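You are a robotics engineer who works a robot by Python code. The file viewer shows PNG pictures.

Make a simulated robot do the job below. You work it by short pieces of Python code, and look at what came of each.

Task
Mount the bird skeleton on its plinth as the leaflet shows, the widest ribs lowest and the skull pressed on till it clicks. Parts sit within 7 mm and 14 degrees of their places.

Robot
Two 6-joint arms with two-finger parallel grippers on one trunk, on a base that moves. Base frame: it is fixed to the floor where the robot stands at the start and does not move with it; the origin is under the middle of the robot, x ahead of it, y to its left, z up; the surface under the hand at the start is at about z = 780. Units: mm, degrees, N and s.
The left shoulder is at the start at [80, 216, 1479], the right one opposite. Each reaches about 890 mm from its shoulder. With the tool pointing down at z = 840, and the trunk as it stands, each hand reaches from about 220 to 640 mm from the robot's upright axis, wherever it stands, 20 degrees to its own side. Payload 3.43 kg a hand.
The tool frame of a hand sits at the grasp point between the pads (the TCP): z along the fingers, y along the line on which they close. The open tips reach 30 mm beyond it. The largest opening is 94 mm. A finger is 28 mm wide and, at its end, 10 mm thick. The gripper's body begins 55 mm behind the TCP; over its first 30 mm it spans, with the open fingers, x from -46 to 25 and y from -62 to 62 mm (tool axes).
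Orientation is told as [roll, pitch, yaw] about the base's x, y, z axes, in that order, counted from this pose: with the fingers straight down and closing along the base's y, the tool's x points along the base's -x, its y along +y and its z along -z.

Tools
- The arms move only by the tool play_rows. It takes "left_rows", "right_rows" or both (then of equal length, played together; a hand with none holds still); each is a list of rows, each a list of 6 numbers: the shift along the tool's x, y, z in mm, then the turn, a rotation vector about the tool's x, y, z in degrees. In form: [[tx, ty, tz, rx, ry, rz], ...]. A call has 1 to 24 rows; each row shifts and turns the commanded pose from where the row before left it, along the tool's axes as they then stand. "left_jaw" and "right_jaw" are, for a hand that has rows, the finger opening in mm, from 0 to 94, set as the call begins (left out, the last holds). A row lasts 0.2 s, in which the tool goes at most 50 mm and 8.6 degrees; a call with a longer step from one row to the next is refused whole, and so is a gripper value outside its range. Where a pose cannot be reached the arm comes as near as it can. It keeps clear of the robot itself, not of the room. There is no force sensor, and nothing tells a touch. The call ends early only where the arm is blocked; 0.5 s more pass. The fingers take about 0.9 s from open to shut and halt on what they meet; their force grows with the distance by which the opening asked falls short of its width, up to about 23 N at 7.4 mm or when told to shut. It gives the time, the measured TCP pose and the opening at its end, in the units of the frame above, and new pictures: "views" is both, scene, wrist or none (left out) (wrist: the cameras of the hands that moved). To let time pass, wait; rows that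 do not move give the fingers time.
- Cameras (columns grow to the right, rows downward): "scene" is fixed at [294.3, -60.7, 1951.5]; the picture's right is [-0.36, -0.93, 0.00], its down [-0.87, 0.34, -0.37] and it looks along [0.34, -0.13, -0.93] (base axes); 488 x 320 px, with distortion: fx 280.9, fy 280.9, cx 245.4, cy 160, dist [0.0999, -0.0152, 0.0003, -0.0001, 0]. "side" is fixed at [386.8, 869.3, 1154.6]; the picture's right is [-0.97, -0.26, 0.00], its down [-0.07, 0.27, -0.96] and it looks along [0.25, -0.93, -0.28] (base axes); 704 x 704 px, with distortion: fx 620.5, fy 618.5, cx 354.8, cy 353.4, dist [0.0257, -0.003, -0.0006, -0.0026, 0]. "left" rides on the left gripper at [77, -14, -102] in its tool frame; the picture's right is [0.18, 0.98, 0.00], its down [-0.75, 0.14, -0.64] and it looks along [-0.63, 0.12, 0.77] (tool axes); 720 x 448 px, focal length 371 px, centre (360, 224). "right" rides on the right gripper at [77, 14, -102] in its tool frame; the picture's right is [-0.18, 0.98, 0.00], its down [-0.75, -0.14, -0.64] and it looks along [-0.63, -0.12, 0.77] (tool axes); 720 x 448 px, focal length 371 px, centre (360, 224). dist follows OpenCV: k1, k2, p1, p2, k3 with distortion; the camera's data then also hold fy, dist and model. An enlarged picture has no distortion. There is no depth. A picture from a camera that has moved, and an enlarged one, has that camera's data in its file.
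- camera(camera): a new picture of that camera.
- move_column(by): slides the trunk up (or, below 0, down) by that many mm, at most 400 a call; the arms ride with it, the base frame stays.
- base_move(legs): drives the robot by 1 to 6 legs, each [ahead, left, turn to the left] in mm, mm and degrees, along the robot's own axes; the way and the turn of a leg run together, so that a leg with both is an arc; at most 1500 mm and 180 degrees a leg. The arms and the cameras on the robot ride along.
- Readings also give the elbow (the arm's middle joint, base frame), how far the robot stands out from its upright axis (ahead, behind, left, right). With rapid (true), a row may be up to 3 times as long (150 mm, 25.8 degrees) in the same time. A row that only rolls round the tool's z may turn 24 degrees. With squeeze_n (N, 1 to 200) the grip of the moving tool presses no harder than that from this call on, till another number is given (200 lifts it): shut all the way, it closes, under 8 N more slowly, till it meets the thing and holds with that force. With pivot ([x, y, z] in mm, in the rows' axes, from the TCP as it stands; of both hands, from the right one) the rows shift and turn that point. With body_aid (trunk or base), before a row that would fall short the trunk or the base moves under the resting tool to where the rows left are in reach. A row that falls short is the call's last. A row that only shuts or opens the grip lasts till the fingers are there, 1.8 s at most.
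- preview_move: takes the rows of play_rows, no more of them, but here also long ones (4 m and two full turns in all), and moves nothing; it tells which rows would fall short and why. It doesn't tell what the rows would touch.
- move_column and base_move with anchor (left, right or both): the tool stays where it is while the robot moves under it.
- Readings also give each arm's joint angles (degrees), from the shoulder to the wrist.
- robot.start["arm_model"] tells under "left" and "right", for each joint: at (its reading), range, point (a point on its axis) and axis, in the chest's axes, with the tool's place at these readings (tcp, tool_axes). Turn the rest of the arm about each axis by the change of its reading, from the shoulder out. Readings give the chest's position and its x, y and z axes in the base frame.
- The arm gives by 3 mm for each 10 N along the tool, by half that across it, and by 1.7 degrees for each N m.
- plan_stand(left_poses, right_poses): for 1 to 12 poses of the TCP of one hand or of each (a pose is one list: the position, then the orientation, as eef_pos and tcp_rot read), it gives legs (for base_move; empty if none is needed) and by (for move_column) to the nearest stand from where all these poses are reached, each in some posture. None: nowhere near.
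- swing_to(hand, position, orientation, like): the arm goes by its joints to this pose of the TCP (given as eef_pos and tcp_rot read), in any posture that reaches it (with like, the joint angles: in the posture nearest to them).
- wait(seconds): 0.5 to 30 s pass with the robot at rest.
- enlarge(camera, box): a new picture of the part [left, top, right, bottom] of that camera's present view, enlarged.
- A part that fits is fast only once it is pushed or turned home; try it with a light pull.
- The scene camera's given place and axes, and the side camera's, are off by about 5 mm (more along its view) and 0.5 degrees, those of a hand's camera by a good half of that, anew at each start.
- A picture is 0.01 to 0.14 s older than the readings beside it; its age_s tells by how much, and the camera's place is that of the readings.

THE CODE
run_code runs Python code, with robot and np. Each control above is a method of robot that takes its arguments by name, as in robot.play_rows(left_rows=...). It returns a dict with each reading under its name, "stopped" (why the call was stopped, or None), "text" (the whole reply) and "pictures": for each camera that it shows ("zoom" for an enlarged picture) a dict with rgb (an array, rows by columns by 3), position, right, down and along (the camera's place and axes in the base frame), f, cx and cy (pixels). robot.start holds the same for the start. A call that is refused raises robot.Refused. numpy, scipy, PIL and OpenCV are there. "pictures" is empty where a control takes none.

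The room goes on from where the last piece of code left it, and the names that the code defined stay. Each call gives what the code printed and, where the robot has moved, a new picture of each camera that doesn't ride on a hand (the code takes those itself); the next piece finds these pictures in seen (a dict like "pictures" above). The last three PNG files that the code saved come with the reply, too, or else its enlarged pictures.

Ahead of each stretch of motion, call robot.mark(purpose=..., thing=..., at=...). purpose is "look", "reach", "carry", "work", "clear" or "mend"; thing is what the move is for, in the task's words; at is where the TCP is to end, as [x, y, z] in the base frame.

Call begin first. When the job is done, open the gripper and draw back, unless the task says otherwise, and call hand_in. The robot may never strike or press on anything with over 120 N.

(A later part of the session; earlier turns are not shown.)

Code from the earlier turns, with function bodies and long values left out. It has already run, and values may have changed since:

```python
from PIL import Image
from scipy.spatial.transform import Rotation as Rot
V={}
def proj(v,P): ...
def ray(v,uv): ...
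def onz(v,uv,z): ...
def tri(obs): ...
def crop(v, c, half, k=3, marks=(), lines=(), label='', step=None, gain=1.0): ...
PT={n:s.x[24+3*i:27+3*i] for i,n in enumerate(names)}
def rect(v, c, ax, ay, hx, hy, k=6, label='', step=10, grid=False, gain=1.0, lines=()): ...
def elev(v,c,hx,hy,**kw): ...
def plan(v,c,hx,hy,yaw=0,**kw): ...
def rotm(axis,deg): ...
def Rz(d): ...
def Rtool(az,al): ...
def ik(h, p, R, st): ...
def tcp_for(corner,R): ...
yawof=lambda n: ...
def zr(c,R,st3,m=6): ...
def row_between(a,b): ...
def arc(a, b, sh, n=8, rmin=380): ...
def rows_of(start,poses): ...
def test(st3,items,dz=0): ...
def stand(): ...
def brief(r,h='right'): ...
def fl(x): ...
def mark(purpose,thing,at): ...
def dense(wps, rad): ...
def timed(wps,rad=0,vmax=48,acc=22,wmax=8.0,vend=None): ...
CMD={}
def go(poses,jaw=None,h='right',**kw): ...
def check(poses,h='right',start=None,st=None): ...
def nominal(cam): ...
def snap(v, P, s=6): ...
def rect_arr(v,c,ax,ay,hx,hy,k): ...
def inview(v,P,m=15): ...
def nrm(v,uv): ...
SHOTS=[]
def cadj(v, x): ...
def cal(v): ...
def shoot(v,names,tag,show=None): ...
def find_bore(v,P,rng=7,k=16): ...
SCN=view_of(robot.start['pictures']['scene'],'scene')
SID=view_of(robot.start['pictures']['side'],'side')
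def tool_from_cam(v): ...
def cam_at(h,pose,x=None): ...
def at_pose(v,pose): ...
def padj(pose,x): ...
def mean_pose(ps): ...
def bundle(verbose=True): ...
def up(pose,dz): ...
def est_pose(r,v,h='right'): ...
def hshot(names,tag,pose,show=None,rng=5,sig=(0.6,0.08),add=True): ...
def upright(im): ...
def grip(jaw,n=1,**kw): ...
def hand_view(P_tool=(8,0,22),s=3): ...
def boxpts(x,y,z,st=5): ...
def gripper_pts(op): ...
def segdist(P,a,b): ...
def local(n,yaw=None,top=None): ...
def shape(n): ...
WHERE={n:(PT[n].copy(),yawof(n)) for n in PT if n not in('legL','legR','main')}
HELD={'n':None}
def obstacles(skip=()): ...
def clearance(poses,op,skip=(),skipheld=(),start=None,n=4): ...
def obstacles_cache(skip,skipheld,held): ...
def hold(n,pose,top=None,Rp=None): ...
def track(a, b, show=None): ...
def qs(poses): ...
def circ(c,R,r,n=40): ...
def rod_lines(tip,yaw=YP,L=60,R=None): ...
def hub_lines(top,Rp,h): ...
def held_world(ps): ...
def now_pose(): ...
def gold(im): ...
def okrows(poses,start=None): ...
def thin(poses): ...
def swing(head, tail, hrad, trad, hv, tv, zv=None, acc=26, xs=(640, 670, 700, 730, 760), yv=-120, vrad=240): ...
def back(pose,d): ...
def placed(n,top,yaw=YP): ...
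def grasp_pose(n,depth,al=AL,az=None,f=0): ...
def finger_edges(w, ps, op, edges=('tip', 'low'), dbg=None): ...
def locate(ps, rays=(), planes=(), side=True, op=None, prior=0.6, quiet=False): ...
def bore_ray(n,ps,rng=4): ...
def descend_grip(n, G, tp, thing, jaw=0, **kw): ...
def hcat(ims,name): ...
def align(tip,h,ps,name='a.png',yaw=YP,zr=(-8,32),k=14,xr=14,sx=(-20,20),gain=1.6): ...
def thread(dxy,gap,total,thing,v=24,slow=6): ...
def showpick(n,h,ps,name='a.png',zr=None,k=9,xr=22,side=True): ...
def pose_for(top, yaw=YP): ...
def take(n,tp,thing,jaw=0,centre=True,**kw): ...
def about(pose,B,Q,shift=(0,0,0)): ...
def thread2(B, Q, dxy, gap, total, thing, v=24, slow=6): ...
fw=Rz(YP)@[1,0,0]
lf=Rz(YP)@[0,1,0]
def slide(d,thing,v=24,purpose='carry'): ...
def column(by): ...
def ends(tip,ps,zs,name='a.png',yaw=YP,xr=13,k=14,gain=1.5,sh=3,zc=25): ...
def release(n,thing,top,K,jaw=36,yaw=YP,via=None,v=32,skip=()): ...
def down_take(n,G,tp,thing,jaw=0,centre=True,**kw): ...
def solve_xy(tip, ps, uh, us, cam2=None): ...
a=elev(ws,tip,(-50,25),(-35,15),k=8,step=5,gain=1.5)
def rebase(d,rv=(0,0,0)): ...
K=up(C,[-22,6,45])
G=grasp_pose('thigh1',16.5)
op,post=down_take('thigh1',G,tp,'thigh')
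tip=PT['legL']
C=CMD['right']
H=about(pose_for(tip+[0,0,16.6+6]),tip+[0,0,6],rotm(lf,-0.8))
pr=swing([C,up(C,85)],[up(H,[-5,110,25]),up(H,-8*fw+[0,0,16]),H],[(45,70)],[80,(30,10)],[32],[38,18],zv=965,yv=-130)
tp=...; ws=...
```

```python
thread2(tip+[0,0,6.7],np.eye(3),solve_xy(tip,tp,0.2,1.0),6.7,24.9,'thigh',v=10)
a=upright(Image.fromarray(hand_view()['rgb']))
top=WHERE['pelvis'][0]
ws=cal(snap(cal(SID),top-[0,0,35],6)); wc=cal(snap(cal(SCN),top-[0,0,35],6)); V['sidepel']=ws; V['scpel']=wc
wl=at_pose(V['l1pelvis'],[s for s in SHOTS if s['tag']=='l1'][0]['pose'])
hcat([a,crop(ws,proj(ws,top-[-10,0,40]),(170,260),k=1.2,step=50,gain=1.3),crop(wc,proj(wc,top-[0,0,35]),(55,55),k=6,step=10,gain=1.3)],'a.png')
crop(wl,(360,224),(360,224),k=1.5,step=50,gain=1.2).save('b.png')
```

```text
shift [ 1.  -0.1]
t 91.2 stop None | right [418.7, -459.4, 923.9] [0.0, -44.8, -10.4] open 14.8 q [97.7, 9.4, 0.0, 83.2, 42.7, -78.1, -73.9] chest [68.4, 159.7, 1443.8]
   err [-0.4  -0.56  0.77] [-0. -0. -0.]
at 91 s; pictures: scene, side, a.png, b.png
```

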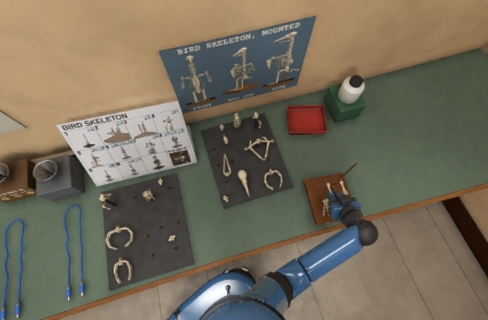

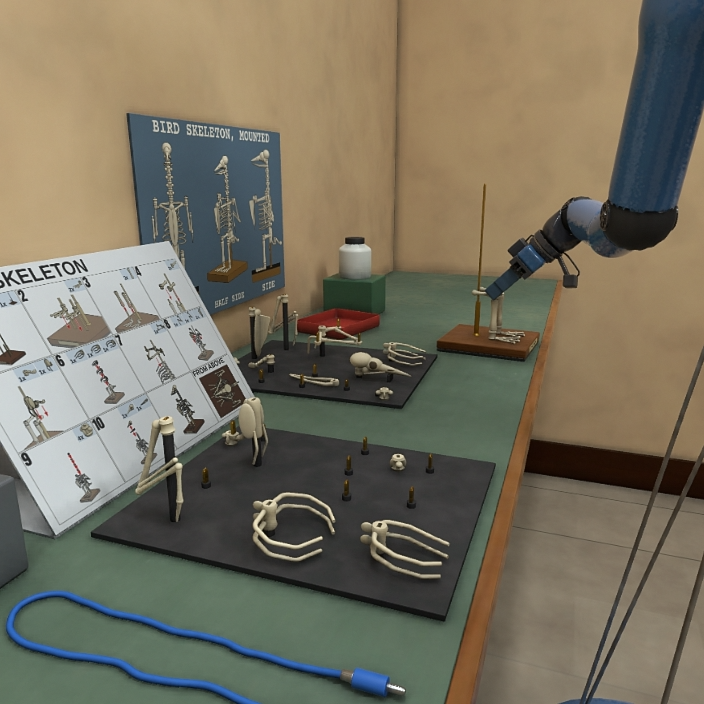

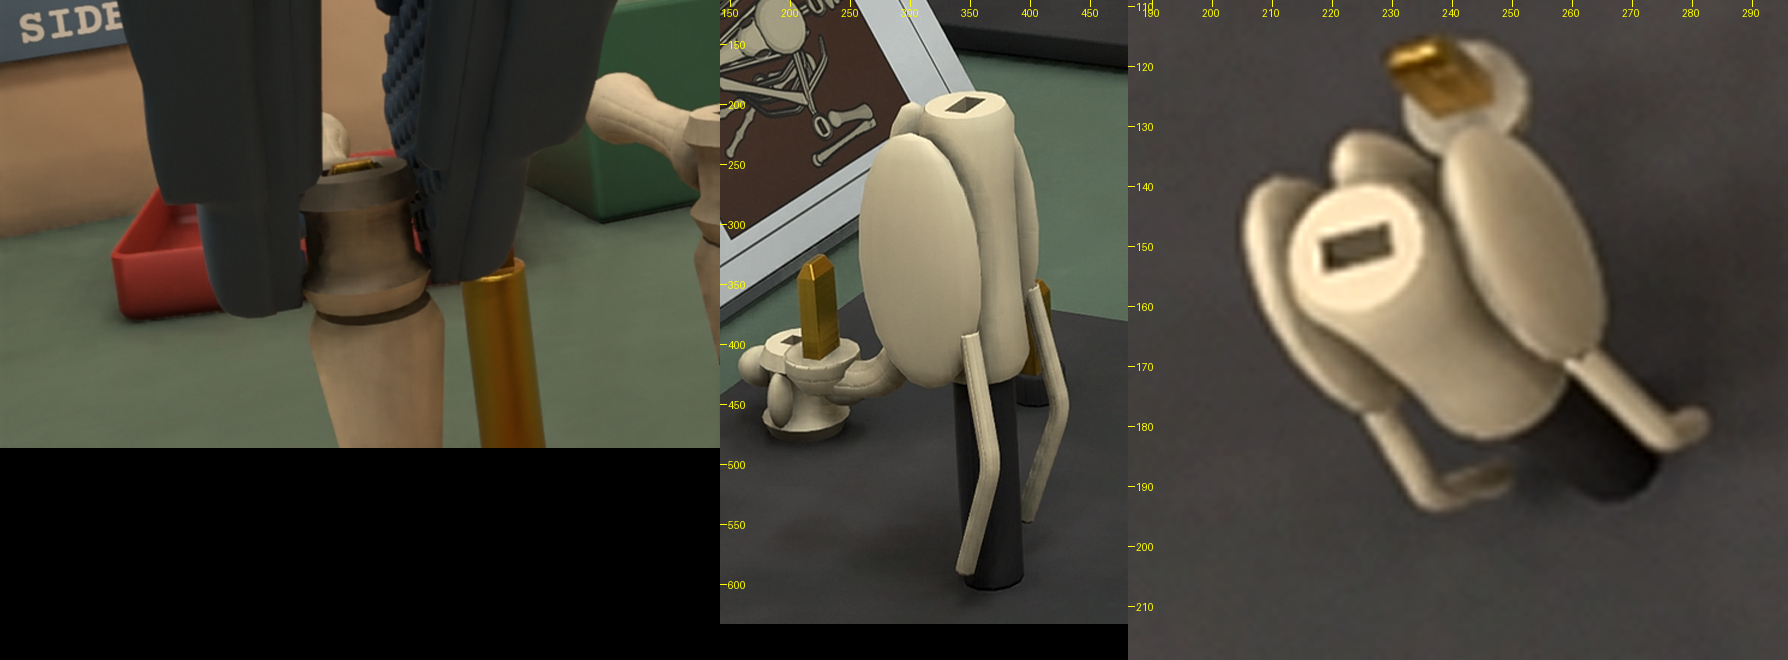

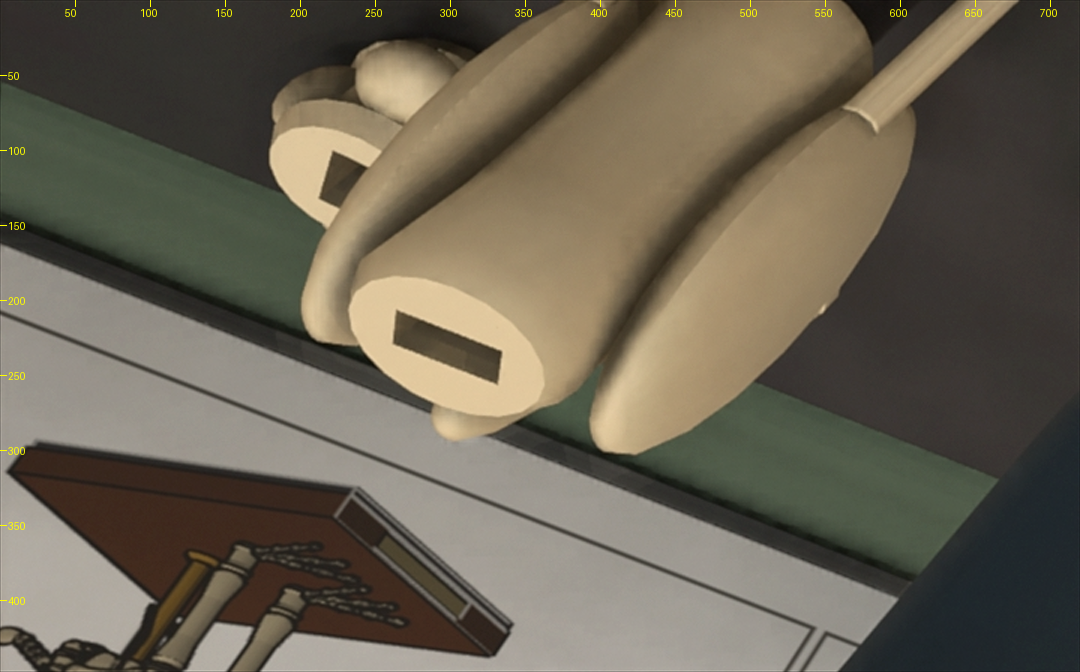

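```python
ws,wc=V['sidepel'],V['scpel']; top=WHERE['pelvis'][0]; Q=Rz(-5.3)
loc=lambda P: Q.T@(P-top)
P,e=tri([(ws,(224,327)),(wc,(234.5,118))]); print('pin tip',P,loc(P),e); PT['tailpin']=P
P,e=tri([(ws,(226,406)),(wc,(242.5,125))]); print('pin base',loc(P),e)
def onplane(v,uv,c,n): d=ray(v,uv); return v['p']+d*((c-v['p'])@n)/(d@n)
for nm,uv in (('top',(300,224)),('bot',(318,435)),('back',(258,320)),('front',(359,340))): print(nm,loc(onplane(ws,uv,top+Q@[0,10.5,0],Q[:,1])))
for a,b in (((349,393),(227.5,178)),((366,497),(237,191.5)),((346,589),(249,187.5))): P,e=tri([(ws,a),(wc,b)]); print('pubis',loc(P),e)
print('crest',loc(onplane(ws,(298,199),top,Q[:,1])))
w=cal(snap(cal(SID),PT['tail'],6)); a=rect(w,PT['tail'],Rz(-3.3)@[-1,0,0],[0,0,1],(-65,15),(-38,10),k=8,grid=True,gain=1.4)
w=cal(snap(cal(SCN),PT['tail'],6)); b=plan(w,PT['tail']-[0,0,8],20,(-15,65),yaw=-3.3,k=5,grid=True,gain=1.3)
c=rect(ws,top,Q@[-1,0,0],[0,0,1],(-50,20),(-90,10),k=4.5,grid=True)
hcat([a,b,c],'a.png')
```

```text
pin tip [726.37 190.78 845.08] [ 31.79  -0.99 -33.38] [0.01, 0.01]
pin base [ 32.21  -0.59 -51.73] [0.01, 0.01]
top [ 4.89 10.5  -1.99]
bot [  3.23  10.5  -49.38]
back [ 16.23  10.5  -25.08]
front [ -7.73  10.5  -26.16]
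pubis [ -5.42  11.03 -38.39] [0.36, 0.36]
pubis [ -8.96  12.41 -60.97] [0.26, 0.26]
pubis [ -1.3   10.25 -84.45] [0.19, 0.19]
crest [11.3  -0.   -0.99]
at 91 s; pictures: a.png
```

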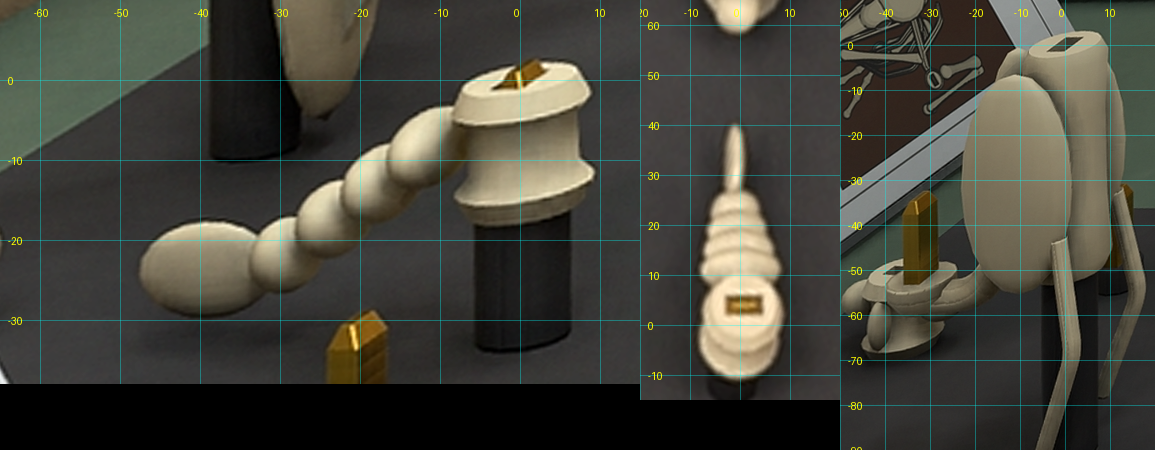

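```python
C=CMD['right']; K=up(C,[-18,6,45]); release('thigh1','thigh',np.r_[PT['legL'][:2],909.3],K)
G=grasp_pose('tail',18,al=80,az=-3.3,f=-7); H=up(G,150)
pr=swing([K,up(K,[10,80,10])],[H],[70],[],[49],[],zv=985,yv=-260,xs=(600,640,680))
clearance(pr+[G],36)
s3=stand(); print(ik('right',*G,(*s3[:3],s3[3]-120))['D'])
mark('reach','tail',G[0]); r=go(pr); column(-120); ps=now_pose(); tp=locate(ps,bore_ray('tail',ps)); showpick('tail',16.6,tp,k=14)
```

```text
clear: [('finger', 'thigh1', 9.1), ('finger', 'shin1', 11.0), ('finger', 'legL', 13.8), ('finger', 'thigh2', 15.5), ('finger', 'shin2', 16.6), ('finger', 'main', 17.5), ('finger', 'legR', 19.9)]
t 93.7 stop None | right [400.0, -452.5, 968.8] [-0.1, -44.8, -10.4] open 35.8 q [100.1, 7.8, 0.0, 93.1, 42.4, -85.9, -70.0] chest [68.6, 159.6, 1443.8]
   err [-1.1   0.34  0.67] [-0.07  0.01 -0.07]
via None rows 14
  clear: [('finger', 'tail', 9.5), ('finger', 'post tail', 14.0), ('finger', 'mat', 14.5), ('body', 'breast', 24.2)]
667.7221992057023
t 96.9 stop None | right [828.0, -174.6, 985.8] [-0.1, -10.4, -3.1] open 35.8 q [31.3, 44.7, 0.0, 47.4, 1.8, -81.9, -11.3] chest [68.2, 159.7, 1443.8]
   err [-0.34  0.33  2.02] [-0.12 -0.39  0.18]
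t 99.0 stop None | right [827.9, -175.2, 864.3] [-0.1, -10.4, -3.1] open 35.8 q [31.3, 44.8, 0.0, 47.0, 1.9, -81.6, -11.3] chest [70.9, 161.3, 1325.2]
   err [-0.44 -0.27  0.52] [-0.12 -0.39  0.18]
  reading [-0.44 -0.27  0.52] camera [-1.35  0.19  0.39] rot [-0.12 -0.39  0.18] [-0.14 -0.34  0.16]
  bore tail [-0.39 -0.47  0.  ] -2.9 [7.6  4.05] 0.09
  side edges [('tip', -0.3, 0.03), ('low', -1.1, 0.41)]
  located: from estimate [0.3  0.47 0.35] from command [-0.29  0.44  0.66] misfit 1.7
at 99 s; pictures: scene, side, a.png
```

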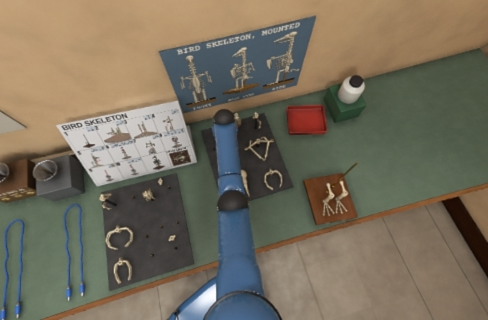

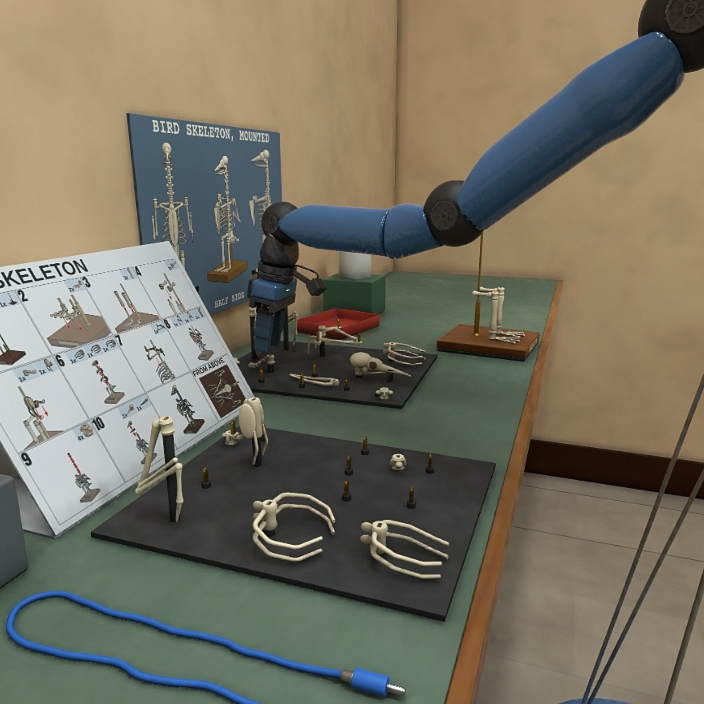

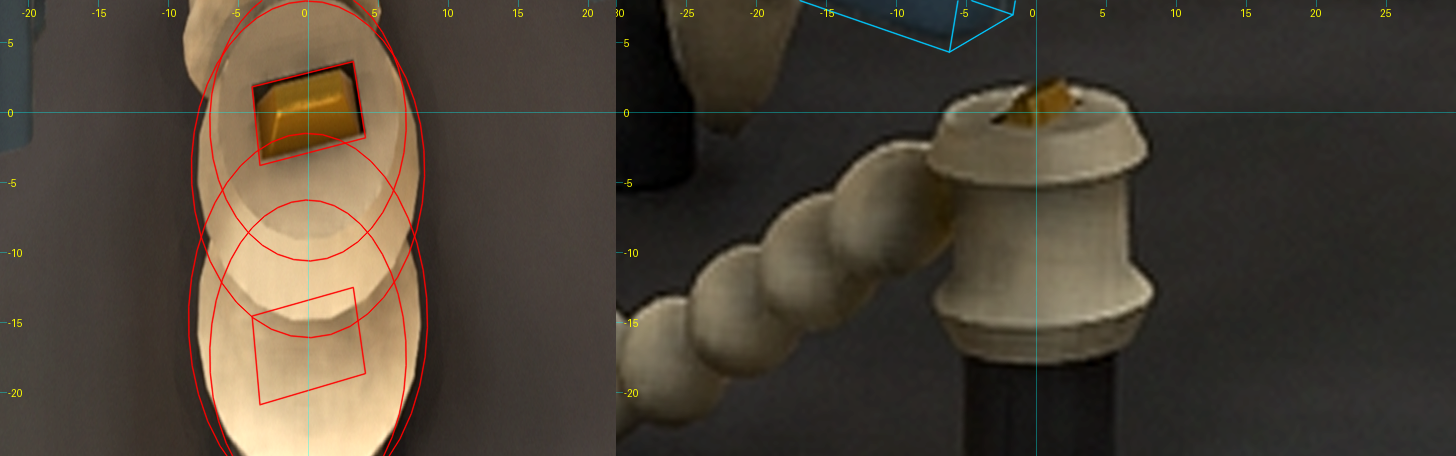

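```python
SC=cal(V['scene0']); S=cal(V['side0'])
LTR=tri([(SC,(515,8)),(S,(540,250))])[0]; LBR=onz(SC,(625,373),783); LBL=onz(SC,(48,513),783); print(LTR,LBR,LBL)
_obst=obstacles
def obstacles(skip=()):
    O_=_obst(skip)
    for s in np.linspace(0,1,24): d=s*(LBL-LBR); O_.append(('leaflet',LBR+d+[8,0,0],LTR+d+[8,0,0],9))
    return O_
op,post=down_take('tail',G,tp,'tail')
tip=PT['tailpin']; YT=-6.5; C=CMD['right']; H=about(pose_for(tip+[0,0,16.6+6],YT),tip+[0,0,6],rotm(Rz(YT)[:,1],-1.2))
pr=timed([C,up(C,60),(np.array([735,-110,H[0][2]+15]),H[1]),up(H,[8,-10,15]),H],rad=[(35,50),100,(50,12)],vmax=[28,45,45,16],acc=22)
check(pr); clearance(pr+[up(H,-24.3)],op,skipheld=('tail',))
```

```text
[ 936.13  -41.23 1044.7 ] [789.74 -23.31 783.  ] [834.93 393.41 783.  ]
t 100.4 stop None | right [828.5, -175.8, 834.3] [-0.1, -10.1, -3.1] open 35.8 q [31.4, 47.0, 0.0, 37.3, 2.0, -74.5, -11.7] chest [71.0, 161.3, 1325.2]
   err [-0.13 -0.43  1.18] [-0.1  -0.09  0.18]
t 101.1 stop None | right [828.2, -174.8, 833.9] [-0.1, -10.0, -3.1] open 14.6 q [31.4, 46.7, 0.0, 37.7, 2.0, -74.7, -11.7] chest [71.1, 161.4, 1325.2]
   err [-0.43  0.57  0.78] [-0.1   0.01  0.18]
held tail [ 3.98 -0.   13.49]
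rows 14 least margin 9.8 last q [ -7.91  29.99  76.16  -5.85 -96.52  30.26]
   every row is in reach
  clear: [('held', 'pelvis', -10.8), ('finger', 'pelvis', -0.8), ('finger', 'post tail', 2.9), ('held', 'mat', 9.6), ('held', 'vertD', 15.6), ('finger', 'mat', 16.6), ('finger', 'post pelvis', 17.1), ('held', 'post pelvis', 19.1)]
at 101 s; pictures: scene, side, b.png
```

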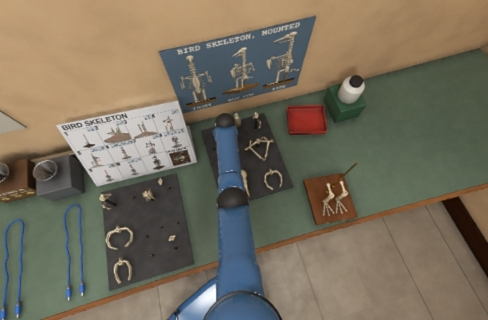

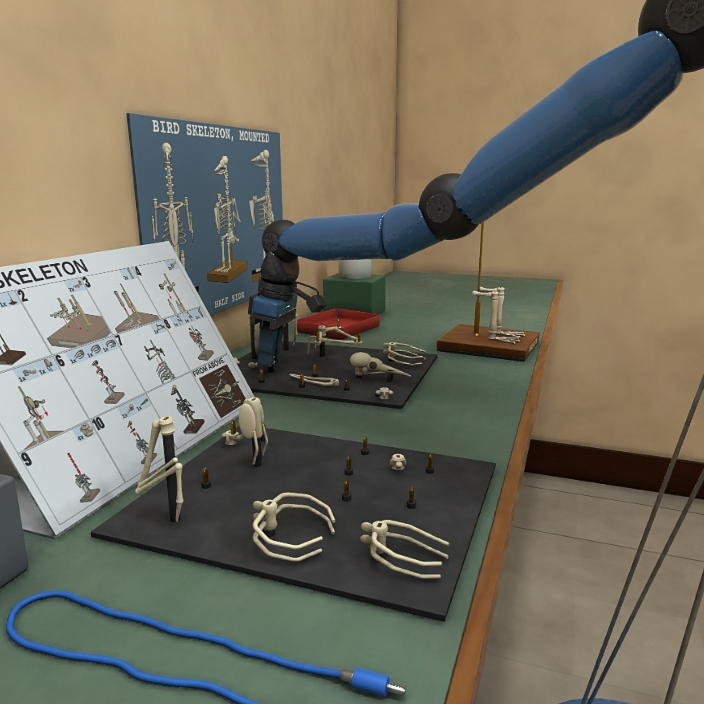

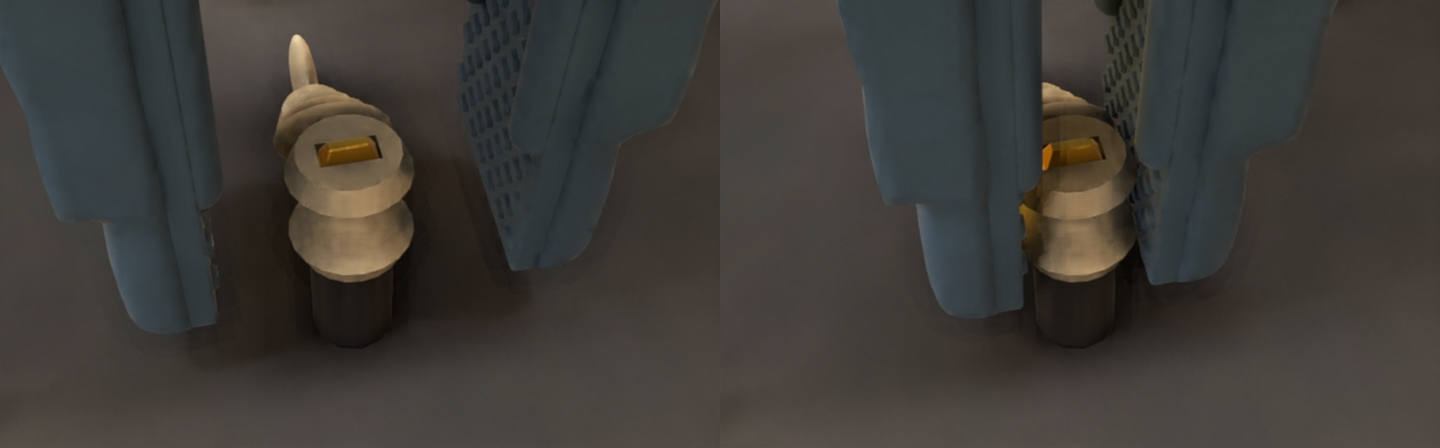

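```python
_shape=shape
def shape(n):
    if n=='pelvis':
        C_=[((0,0,-8.3),(0,0,-42),8.5),((0,0,-4),(0,0,-4),7),((11,0,-4),(11,0,-40),3.5),((8,0,-50),(31,0,-57),4.5),((32,-.8,-52),(32,-.8,-36),3.5)]
        for s in(1,-1):
            e=[(4.3+9*np.cos(t),s*10.5,-26+21*np.sin(t)) for t in np.linspace(0,2*np.pi,13)]
            C_+=[(a,b,3) for a,b in zip(e,e[1:])]+[((4.3,s*10.5,-12),(4.3,s*10.5,-40),3.5),((-5.4,s*11,-38),(-9,s*12.4,-61),2),((-9,s*12.4,-61),(-1.3,s*10.3,-84.5),2)]
        if HELD.get('tailon'): C_+=[((32,0,-43),(32,0,-44),8.3),((42,0,-42),(75,0,-58),6)]
        return C_
    return _shape(n)
H=about(pose_for(tip+[0,0,16.6+6],YT),tip+[0,0,6],rotm(Rz(YT)[:,1],-0.4))
pr=timed([C,up(C,60),(np.array([740,-110,H[0][2]+15]),H[1]),up(H,[12,-10,15]),H],rad=[(35,50),100,(50,12)],vmax=[28,45,45,16],acc=22)
ok=check(pr); clearance(pr+[up(H,-24.3)],op,skipheld=('tail','pelvis'))
if ok:
    mark('carry','tail',H[0]); r=go(pr); ps=now_pose()
    tp=locate(ps,bore_ray('pelvis',ps)); top,Rp=held_world(tp); print(top-Rp[:,2]*16.6-tip)
    rl=[(l,(0,255,0)) for l in rod_lines(tip,YT,18)]
    wh=at_pose(snap(cam_at('right',tp),tip+[0,0,15],4),tp); ws=cal(snap(cal(SID),tip))
    hcat([upright(crop(wh,(360,224),(200,224),k=1.3,lines=[(proj(wh,l),c) for l,c in rl]+[proj(wh,l) for l in hub_lines(top,Rp,16.6)],step=1000)),elev(ws,tip,(-30,35),(-20,26),k=13,step=2,gain=1.5,lines=rl+hub_lines(top,Rp,16.6)[:4])],'a.png')
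```

```text
rows 14 least margin 9.8 last q [ -7.73  30.48  75.42  -5.41 -96.95  30.16]
   every row is in reach
  clear: [('finger', 'pelvis', 2.1), ('finger', 'post tail', 2.9), ('held', 'mat', 9.6), ('held', 'vertD', 15.6), ('finger', 'mat', 16.6), ('finger', 'post pelvis', 17.4)]
t 104.4 stop None | right [726.9, 190.2, 881.9] [-0.2, -10.4, -6.4] open 14.5 q [-7.5, 29.9, 0.0, 76.5, -5.5, -97.5, 29.7] chest [70.9, 161.4, 1325.2]
   err [-0.82 -0.43  0.23] [-0.2   0.02  0.06]
  reading [-0.82 -0.43  0.23] camera [-1.57  0.28 -0.81] rot [-0.2   0.02  0.06] [-0.3   0.13  0.1 ]
  bore pelvis [ 0.2  -0.02  0.  ] -5.2 [7.59 4.03] 0.16
  side edges [('tip', -0.45, 0.02), ('low', 0.65, 0.98)]
  located: from estimate [-0.31 -0.17  0.28] from command [-1.11 -0.22  0.09] misfit 0.5
[-1.13 -0.31  6.09]
at 104 s; pictures: scene, side, a.png
```

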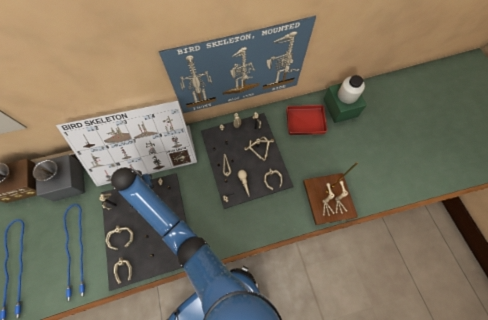

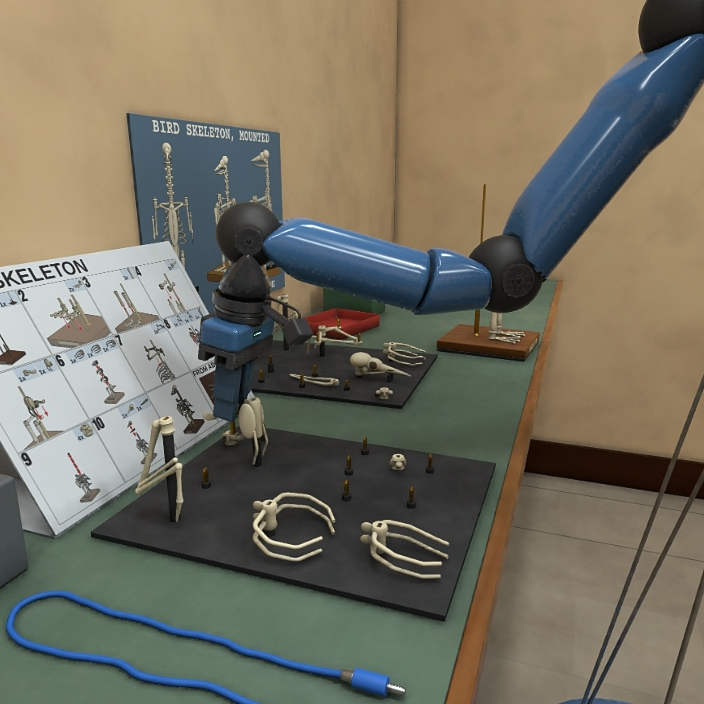

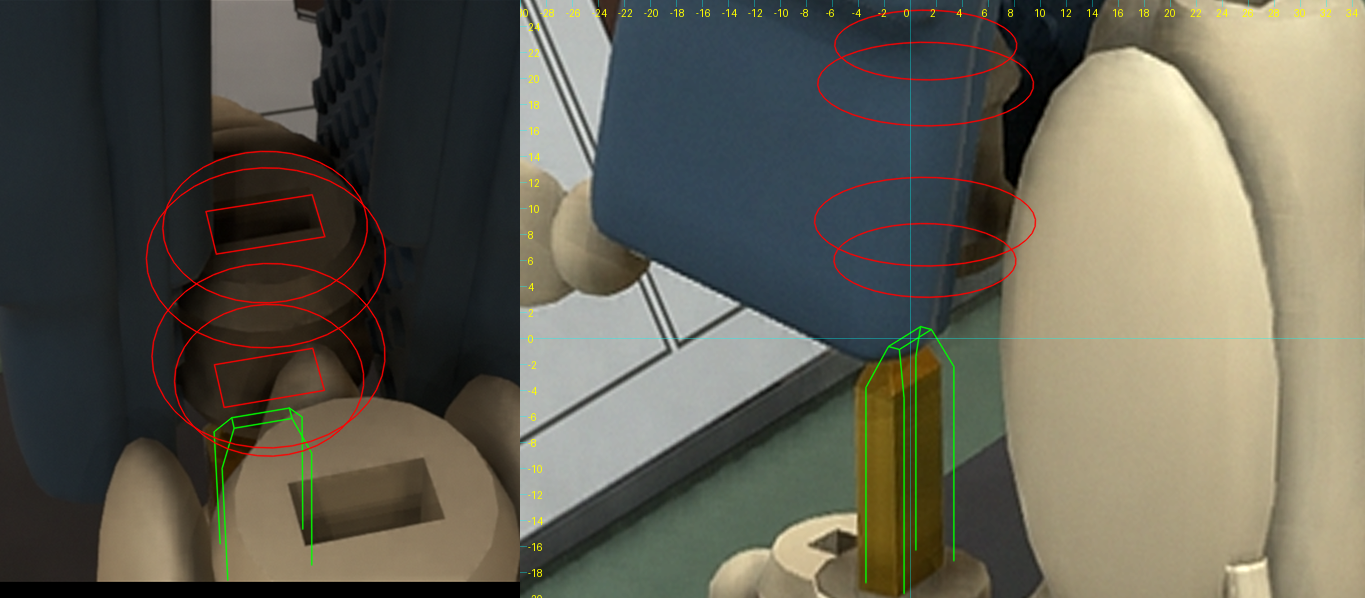

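```python
thread2(tip+[0,0,6],Rz(1.0),[1.1,0.75],6,24.0,'tail',v=8)
ws=cal(snap(cal(SID),tip)); hcat([upright(Image.fromarray(hand_view()['rgb'])),elev(ws,tip,(-50,40),(-35,30),k=7,step=5,gain=1.5)],'a.png')
```

```text
t 105.7 stop None | right [727.5, 191.1, 856.6] [-0.1, -10.3, -5.5] open 14.5 q [-7.5, 29.6, 0.0, 72.6, -5.3, -93.3, 29.3] chest [71.1, 161.5, 1325.2]
   err [-1.33 -0.3  -1.07] [-0.09  0.11 -0.02]
at 106 s; pictures: scene, side, a.png
```

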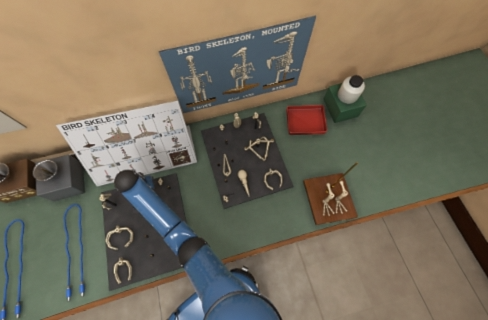

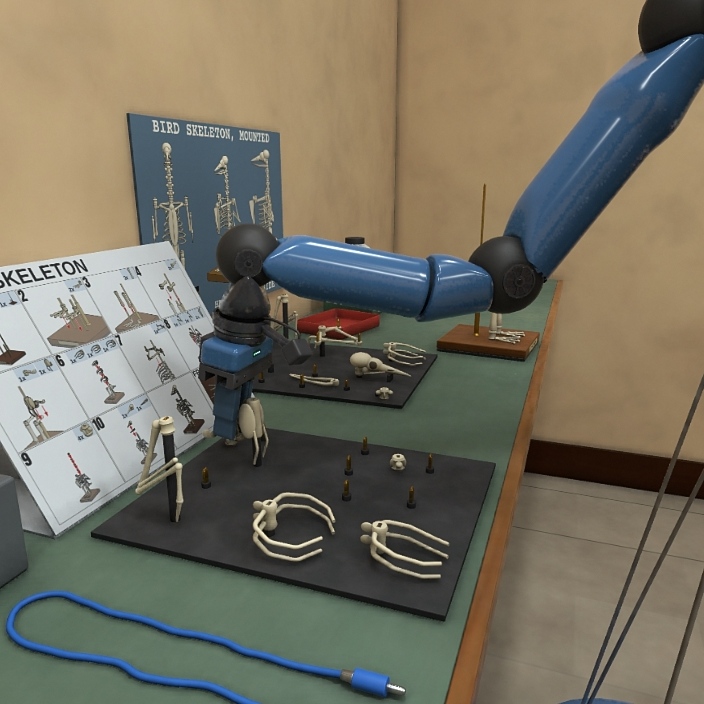

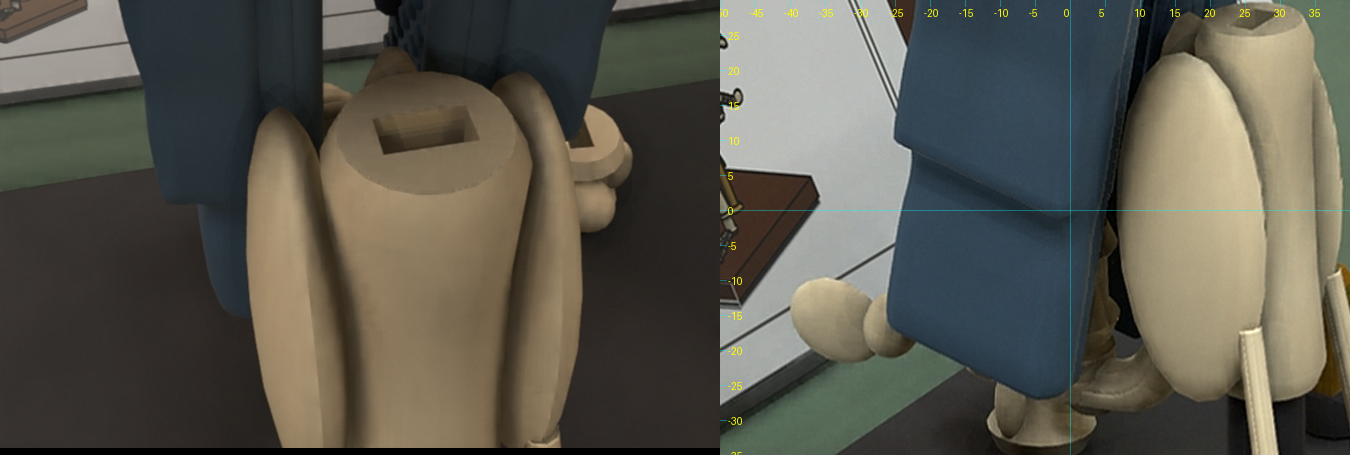

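```python
HELD['tailon']=True; HELD['n']=None; del WHERE['tail']
rebase([-0.9,-0.1,-0.2])
C=CMD['right']; G=grasp_pose('pelvis',29,al=43,az=-5.3,f=4.3)
pr=[C]*4+timed([C,(0.5*(C[0]+G[0])+[0,0,8],Rtool(-5.4,62)),G],rad=12,vmax=30,acc=14)
ok=check(pr); clearance(pr[3:],50)
if ok:
    mark('reach','pelvis',G[0]); r=go(pr,jaw=50); ps=now_pose(); tp=locate(ps); showpick('pelvis',50,tp,k=9)
```

```text
rows 14 least margin 22.1 last q [-18.73   8.35  96.89 -30.87 -69.33  42.61]
   every row is in reach
  clear: [('finger', 'pelvis', 10.8), ('finger', 'post pelvis', 21.5)]
t 109.3 stop None | right [687.7, 195.8, 880.8] [-0.2, -47.0, -5.2] open 50.3 q [-18.5, 7.9, 0.0, 97.7, -30.8, -69.6, 42.1] chest [71.1, 161.5, 1325.2]
   err [0.95 0.35 0.63] [-0.14  0.01 -0.05]
  reading [0.95 0.35 0.63] camera [-0.26  0.28  0.62] rot [-0.14  0.01 -0.05] [-0.14 -0.07 -0.05]
  side edges [('tip', -0.45, 0.05), ('low', 0.3, 0.11)]
  located: from estimate [-0.43 -0.13  0.05] from command [-0.2   0.08  0.47] misfit 0.7
at 109 s; pictures: scene, side, a.png
```

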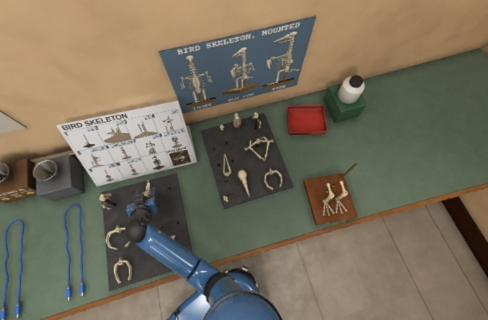

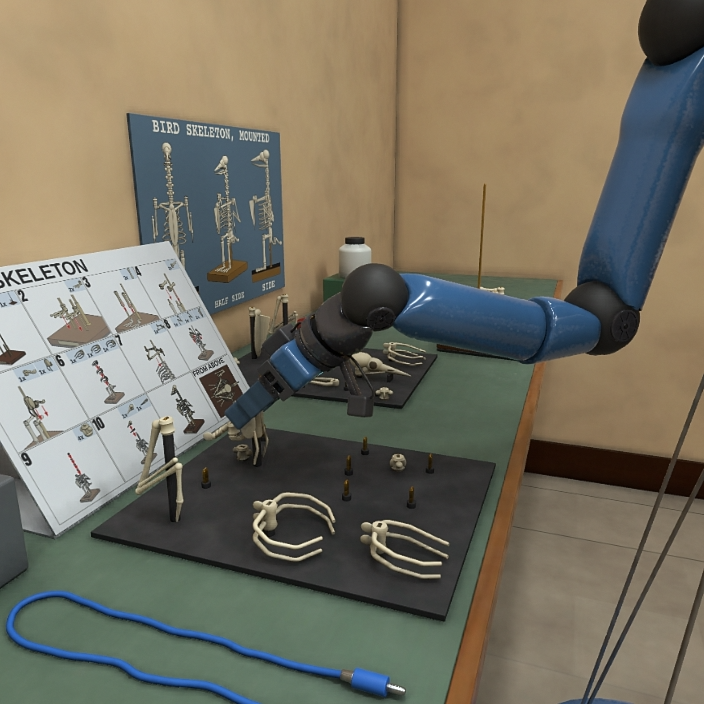

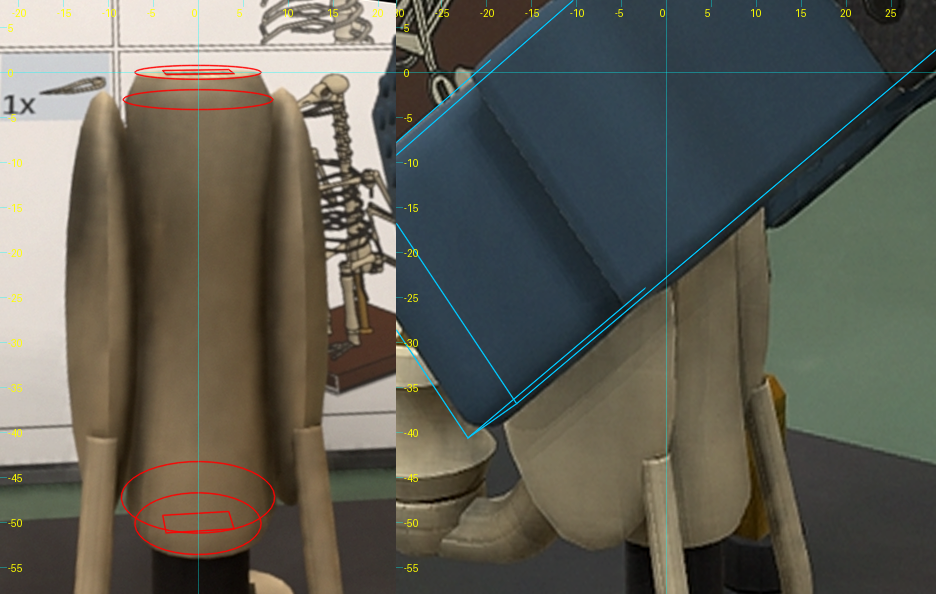

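```python
op=take('pelvis',tp,'pelvis'); top=WHERE['pelvis'][0]
a=elev(cal(snap(cal(SID),top-[0,0,30],6)),top,(-75,25),(-90,25),k=5,step=10,gain=1.4,grid=True)
C=CMD['right']; mark('carry','pelvis',C[0]+[0,0,15]); go(timed([C,up(C,15)],vmax=10,acc=8))
b=elev(cal(snap(cal(SID),top-[0,0,20],6)),top+[0,0,15],(-75,25),(-90,25),k=5,step=10,gain=1.4,grid=True)
hcat([a,b,upright(Image.fromarray(hand_view(s=2)['rgb']))],'a.png')
```

```text
t 110.9 stop None | right [686.1, 195.9, 880.3] [-0.4, -47.0, -5.1] open 28.4 q [-18.5, 7.9, 0.0, 97.6, -30.8, -69.5, 42.2] chest [70.8, 161.4, 1325.2]
   err [-0.65  0.45  0.13] [-0.27  0.02 -0.09]
held pelvis [-4.07 -0.06  7.55]
t 111.9 stop None | right [687.6, 196.2, 895.0] [-0.4, -47.0, -5.1] open 28.4 q [-18.4, 8.3, 0.0, 99.8, -30.2, -71.7, 40.7] chest [71.0, 161.5, 1325.2]
   err [ 0.85  0.75 -0.17] [-0.27  0.02 -0.09]
at 112 s; pictures: scene, side, a.png
```

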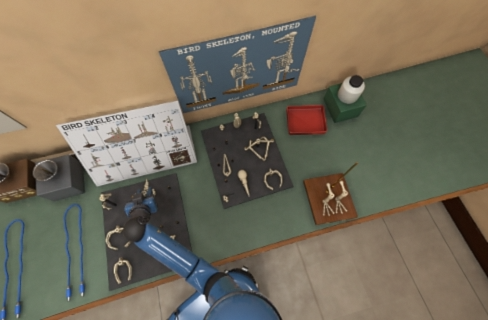

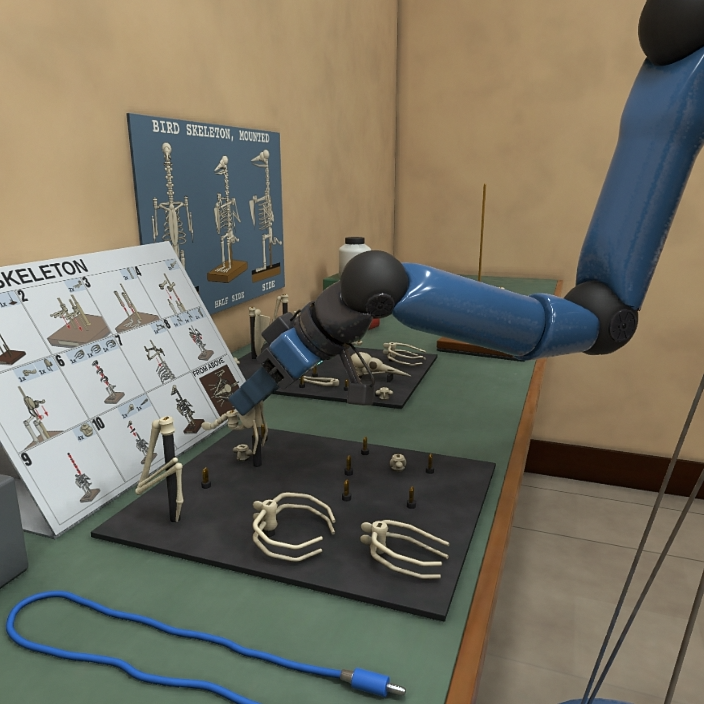

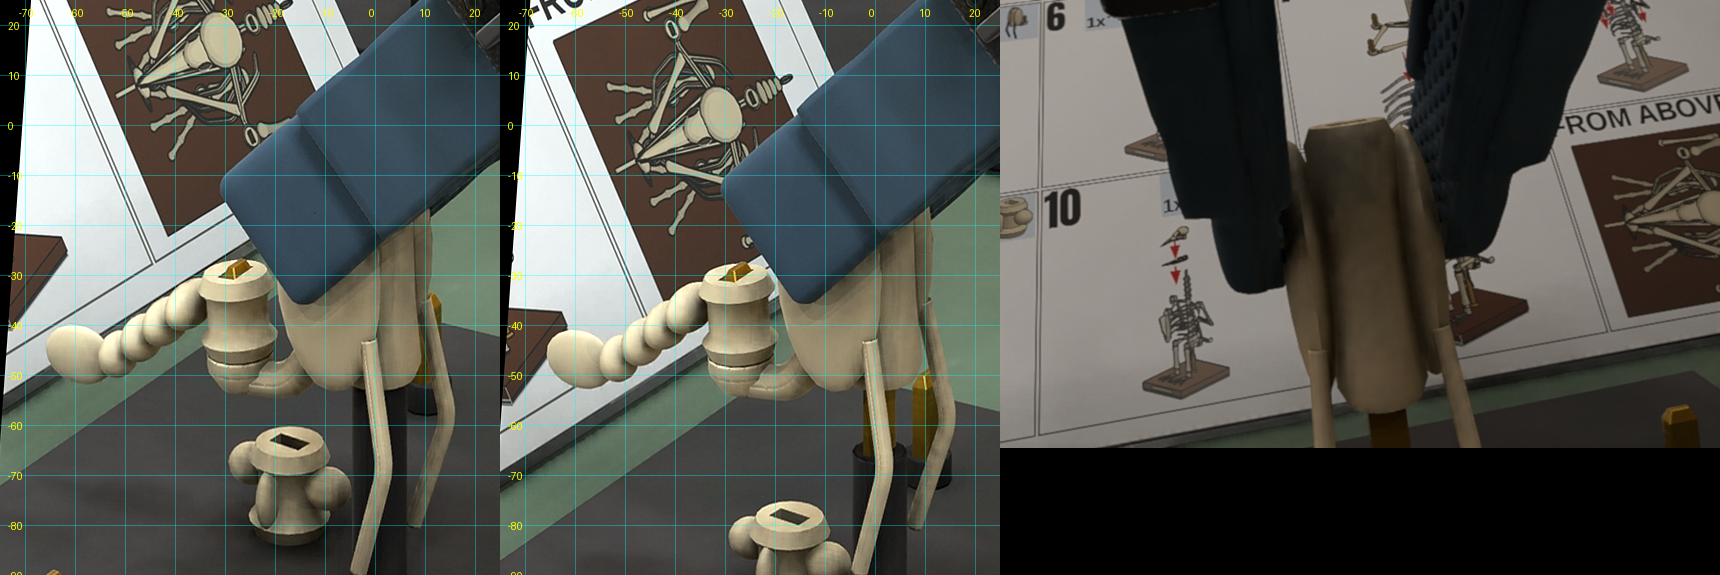

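```python
mark('carry','pelvis',CMD['right'][0]+[0,0,170]); column(170)
tip=PT['main']; C=CMD['right']; H=about(pose_for(tip+[0,0,50+7]),tip+[0,0,7],rotm(lf,-1.0))
pr=swing([C],[up(H,[6,110,42]),up(H,42),H],[],[70,(35,28)],[],[38,16],zv=1190,yv=-130,xs=(640,670,700,730,760))
if pr: clearance(pr,op); check(pr)
ws=cal(snap(cal(SID),held_world(C)[0]-[0,0,30],5)); elev(ws,held_world(C)[0],(-75,25),(-90,25),k=5,step=10,gain=1.2,grid=True).save('a.png')
```

```text
t 114.6 stop None | right [686.1, 195.4, 1064.3] [-0.3, -46.9, -5.0] open 28.4 q [-18.5, 8.3, 0.0, 100.0, -30.2, -72.0, 40.6] chest [70.9, 161.0, 1492.5]
   err [-0.65 -0.05 -0.87] [-0.19  0.12  0.08]
via 640 rows 21
  clear: [('held', 'main', 1.7)]
rows 21 least margin 8.0 last q [ 94.33  21.85 104.03  43.86 -99.05 -49.06]
   every row is in reach
at 115 s; pictures: scene, side, a.png
```

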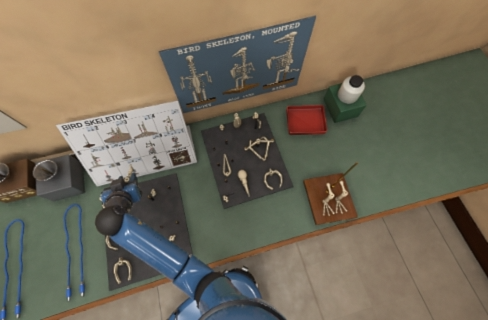

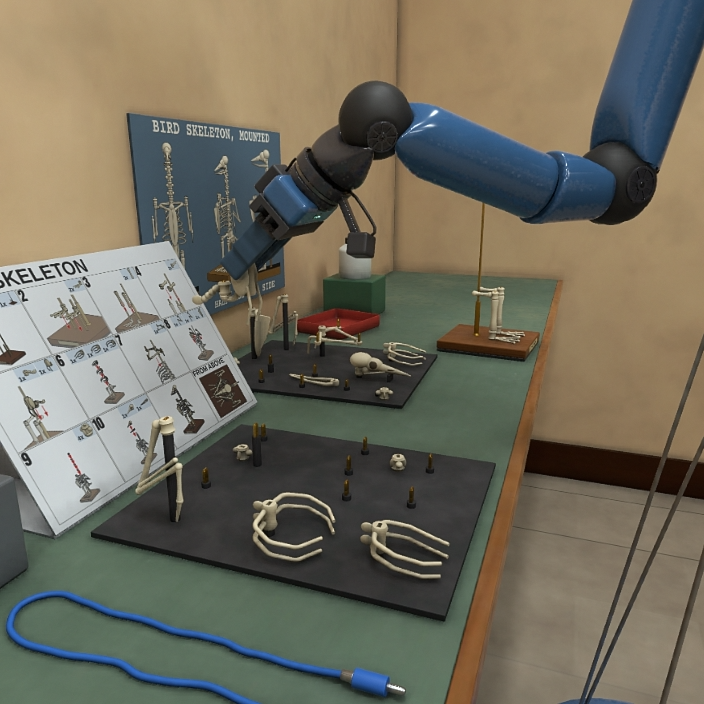

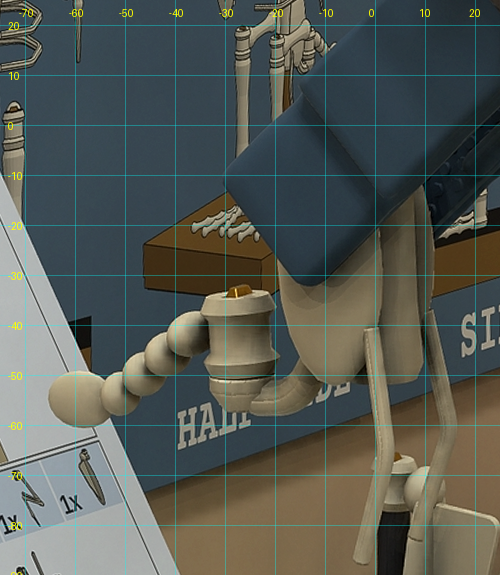

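```python
pr=swing([C],[up(H,[6,110,48]),up(H,50),H],[],[70,(28,18)],[],[38,16],zv=1190,yv=-130,xs=(640,670,700,730,760))
clearance(pr,op)
mark('carry','pelvis',H[0]); r=go(pr); ps=now_pose()
ends(tip,ps,((-6,20),(38,64)),zc=15,xr=14,k=13)
elev(cal(snap(cal(SID),tip+[20,0,15],6)),tip+[0,0,57],(-85,25),(-95,10),k=6,step=10,gain=1.3,grid=True).save('b.png')
```

```text
via None rows 21
  clear: [('held', 'main', 4.8)]
t 119.3 stop None | right [456.0, -492.8, 1189.6] [-0.4, -48.2, -9.9] open 28.5 q [94.7, 22.4, 0.0, 103.4, 44.1, -98.9, -49.6] chest [70.5, 160.7, 1492.6]
   err [-0.54 -0.71  0.5 ] [-0.3  -0.15  0.1 ]
  reading [-0.54 -0.71  0.5 ] camera [-0.02  0.05  1.98] rot [-0.3  -0.15  0.1 ] [-0.32 -0.13  0.01]
at 119 s; pictures: scene, side, a.png, b.png
```

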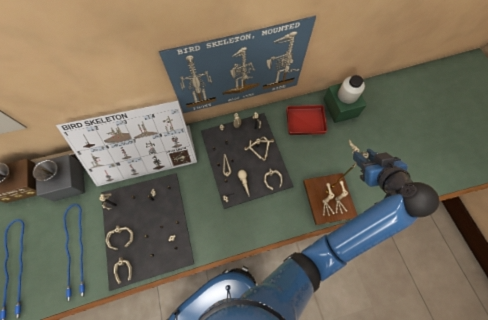

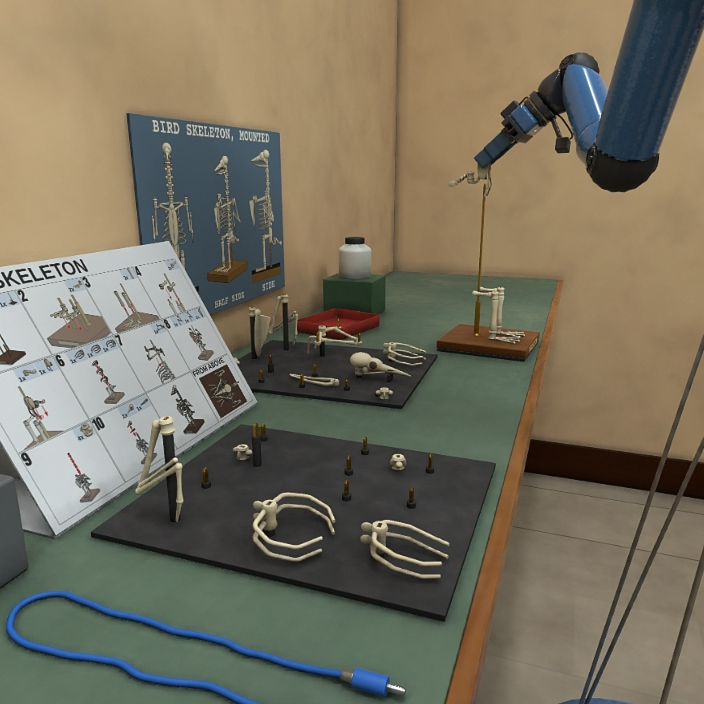

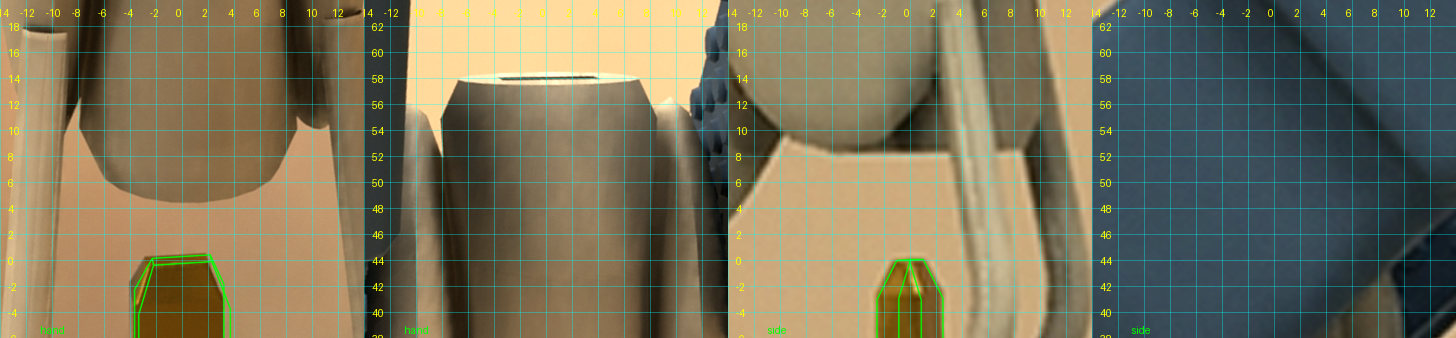

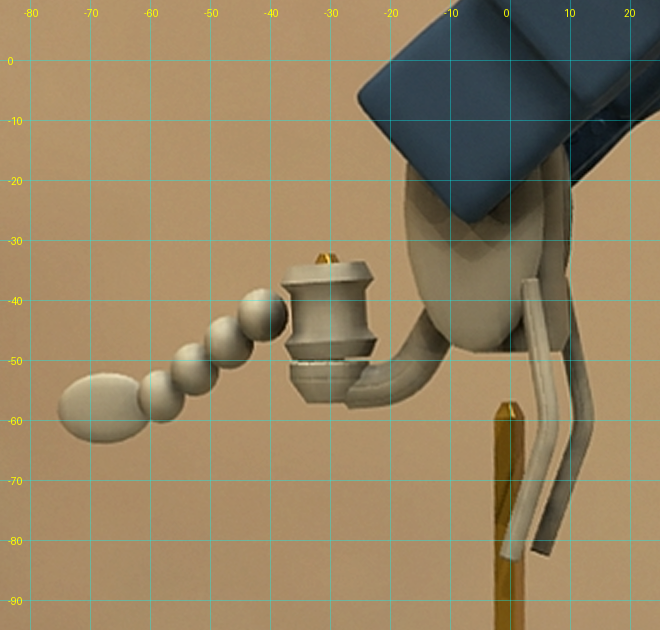

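```python
c=cam_at('right',ps)['p']; d=c-(tip+[0,0,58]); print('view angle of a level top',np.degrees(np.arctan2(d[2],np.hypot(*d[:2]))))
wh=at_pose(snap(cam_at('right',ps),tip+[0,0,58],6),ps); ws=cal(snap(cal(SID),tip,6))
a=elev(wh,tip,(-9,9),(54,62),k=40,step=1,gain=1.1,grid=False); b=elev(ws,tip,(-14,14),(-4,14),k=25,step=2,gain=1.3,grid=True)
hcat([a,b],'a.png')
```

```text
view angle of a level top 5.069309629124586
at 119 s; pictures: a.png
```

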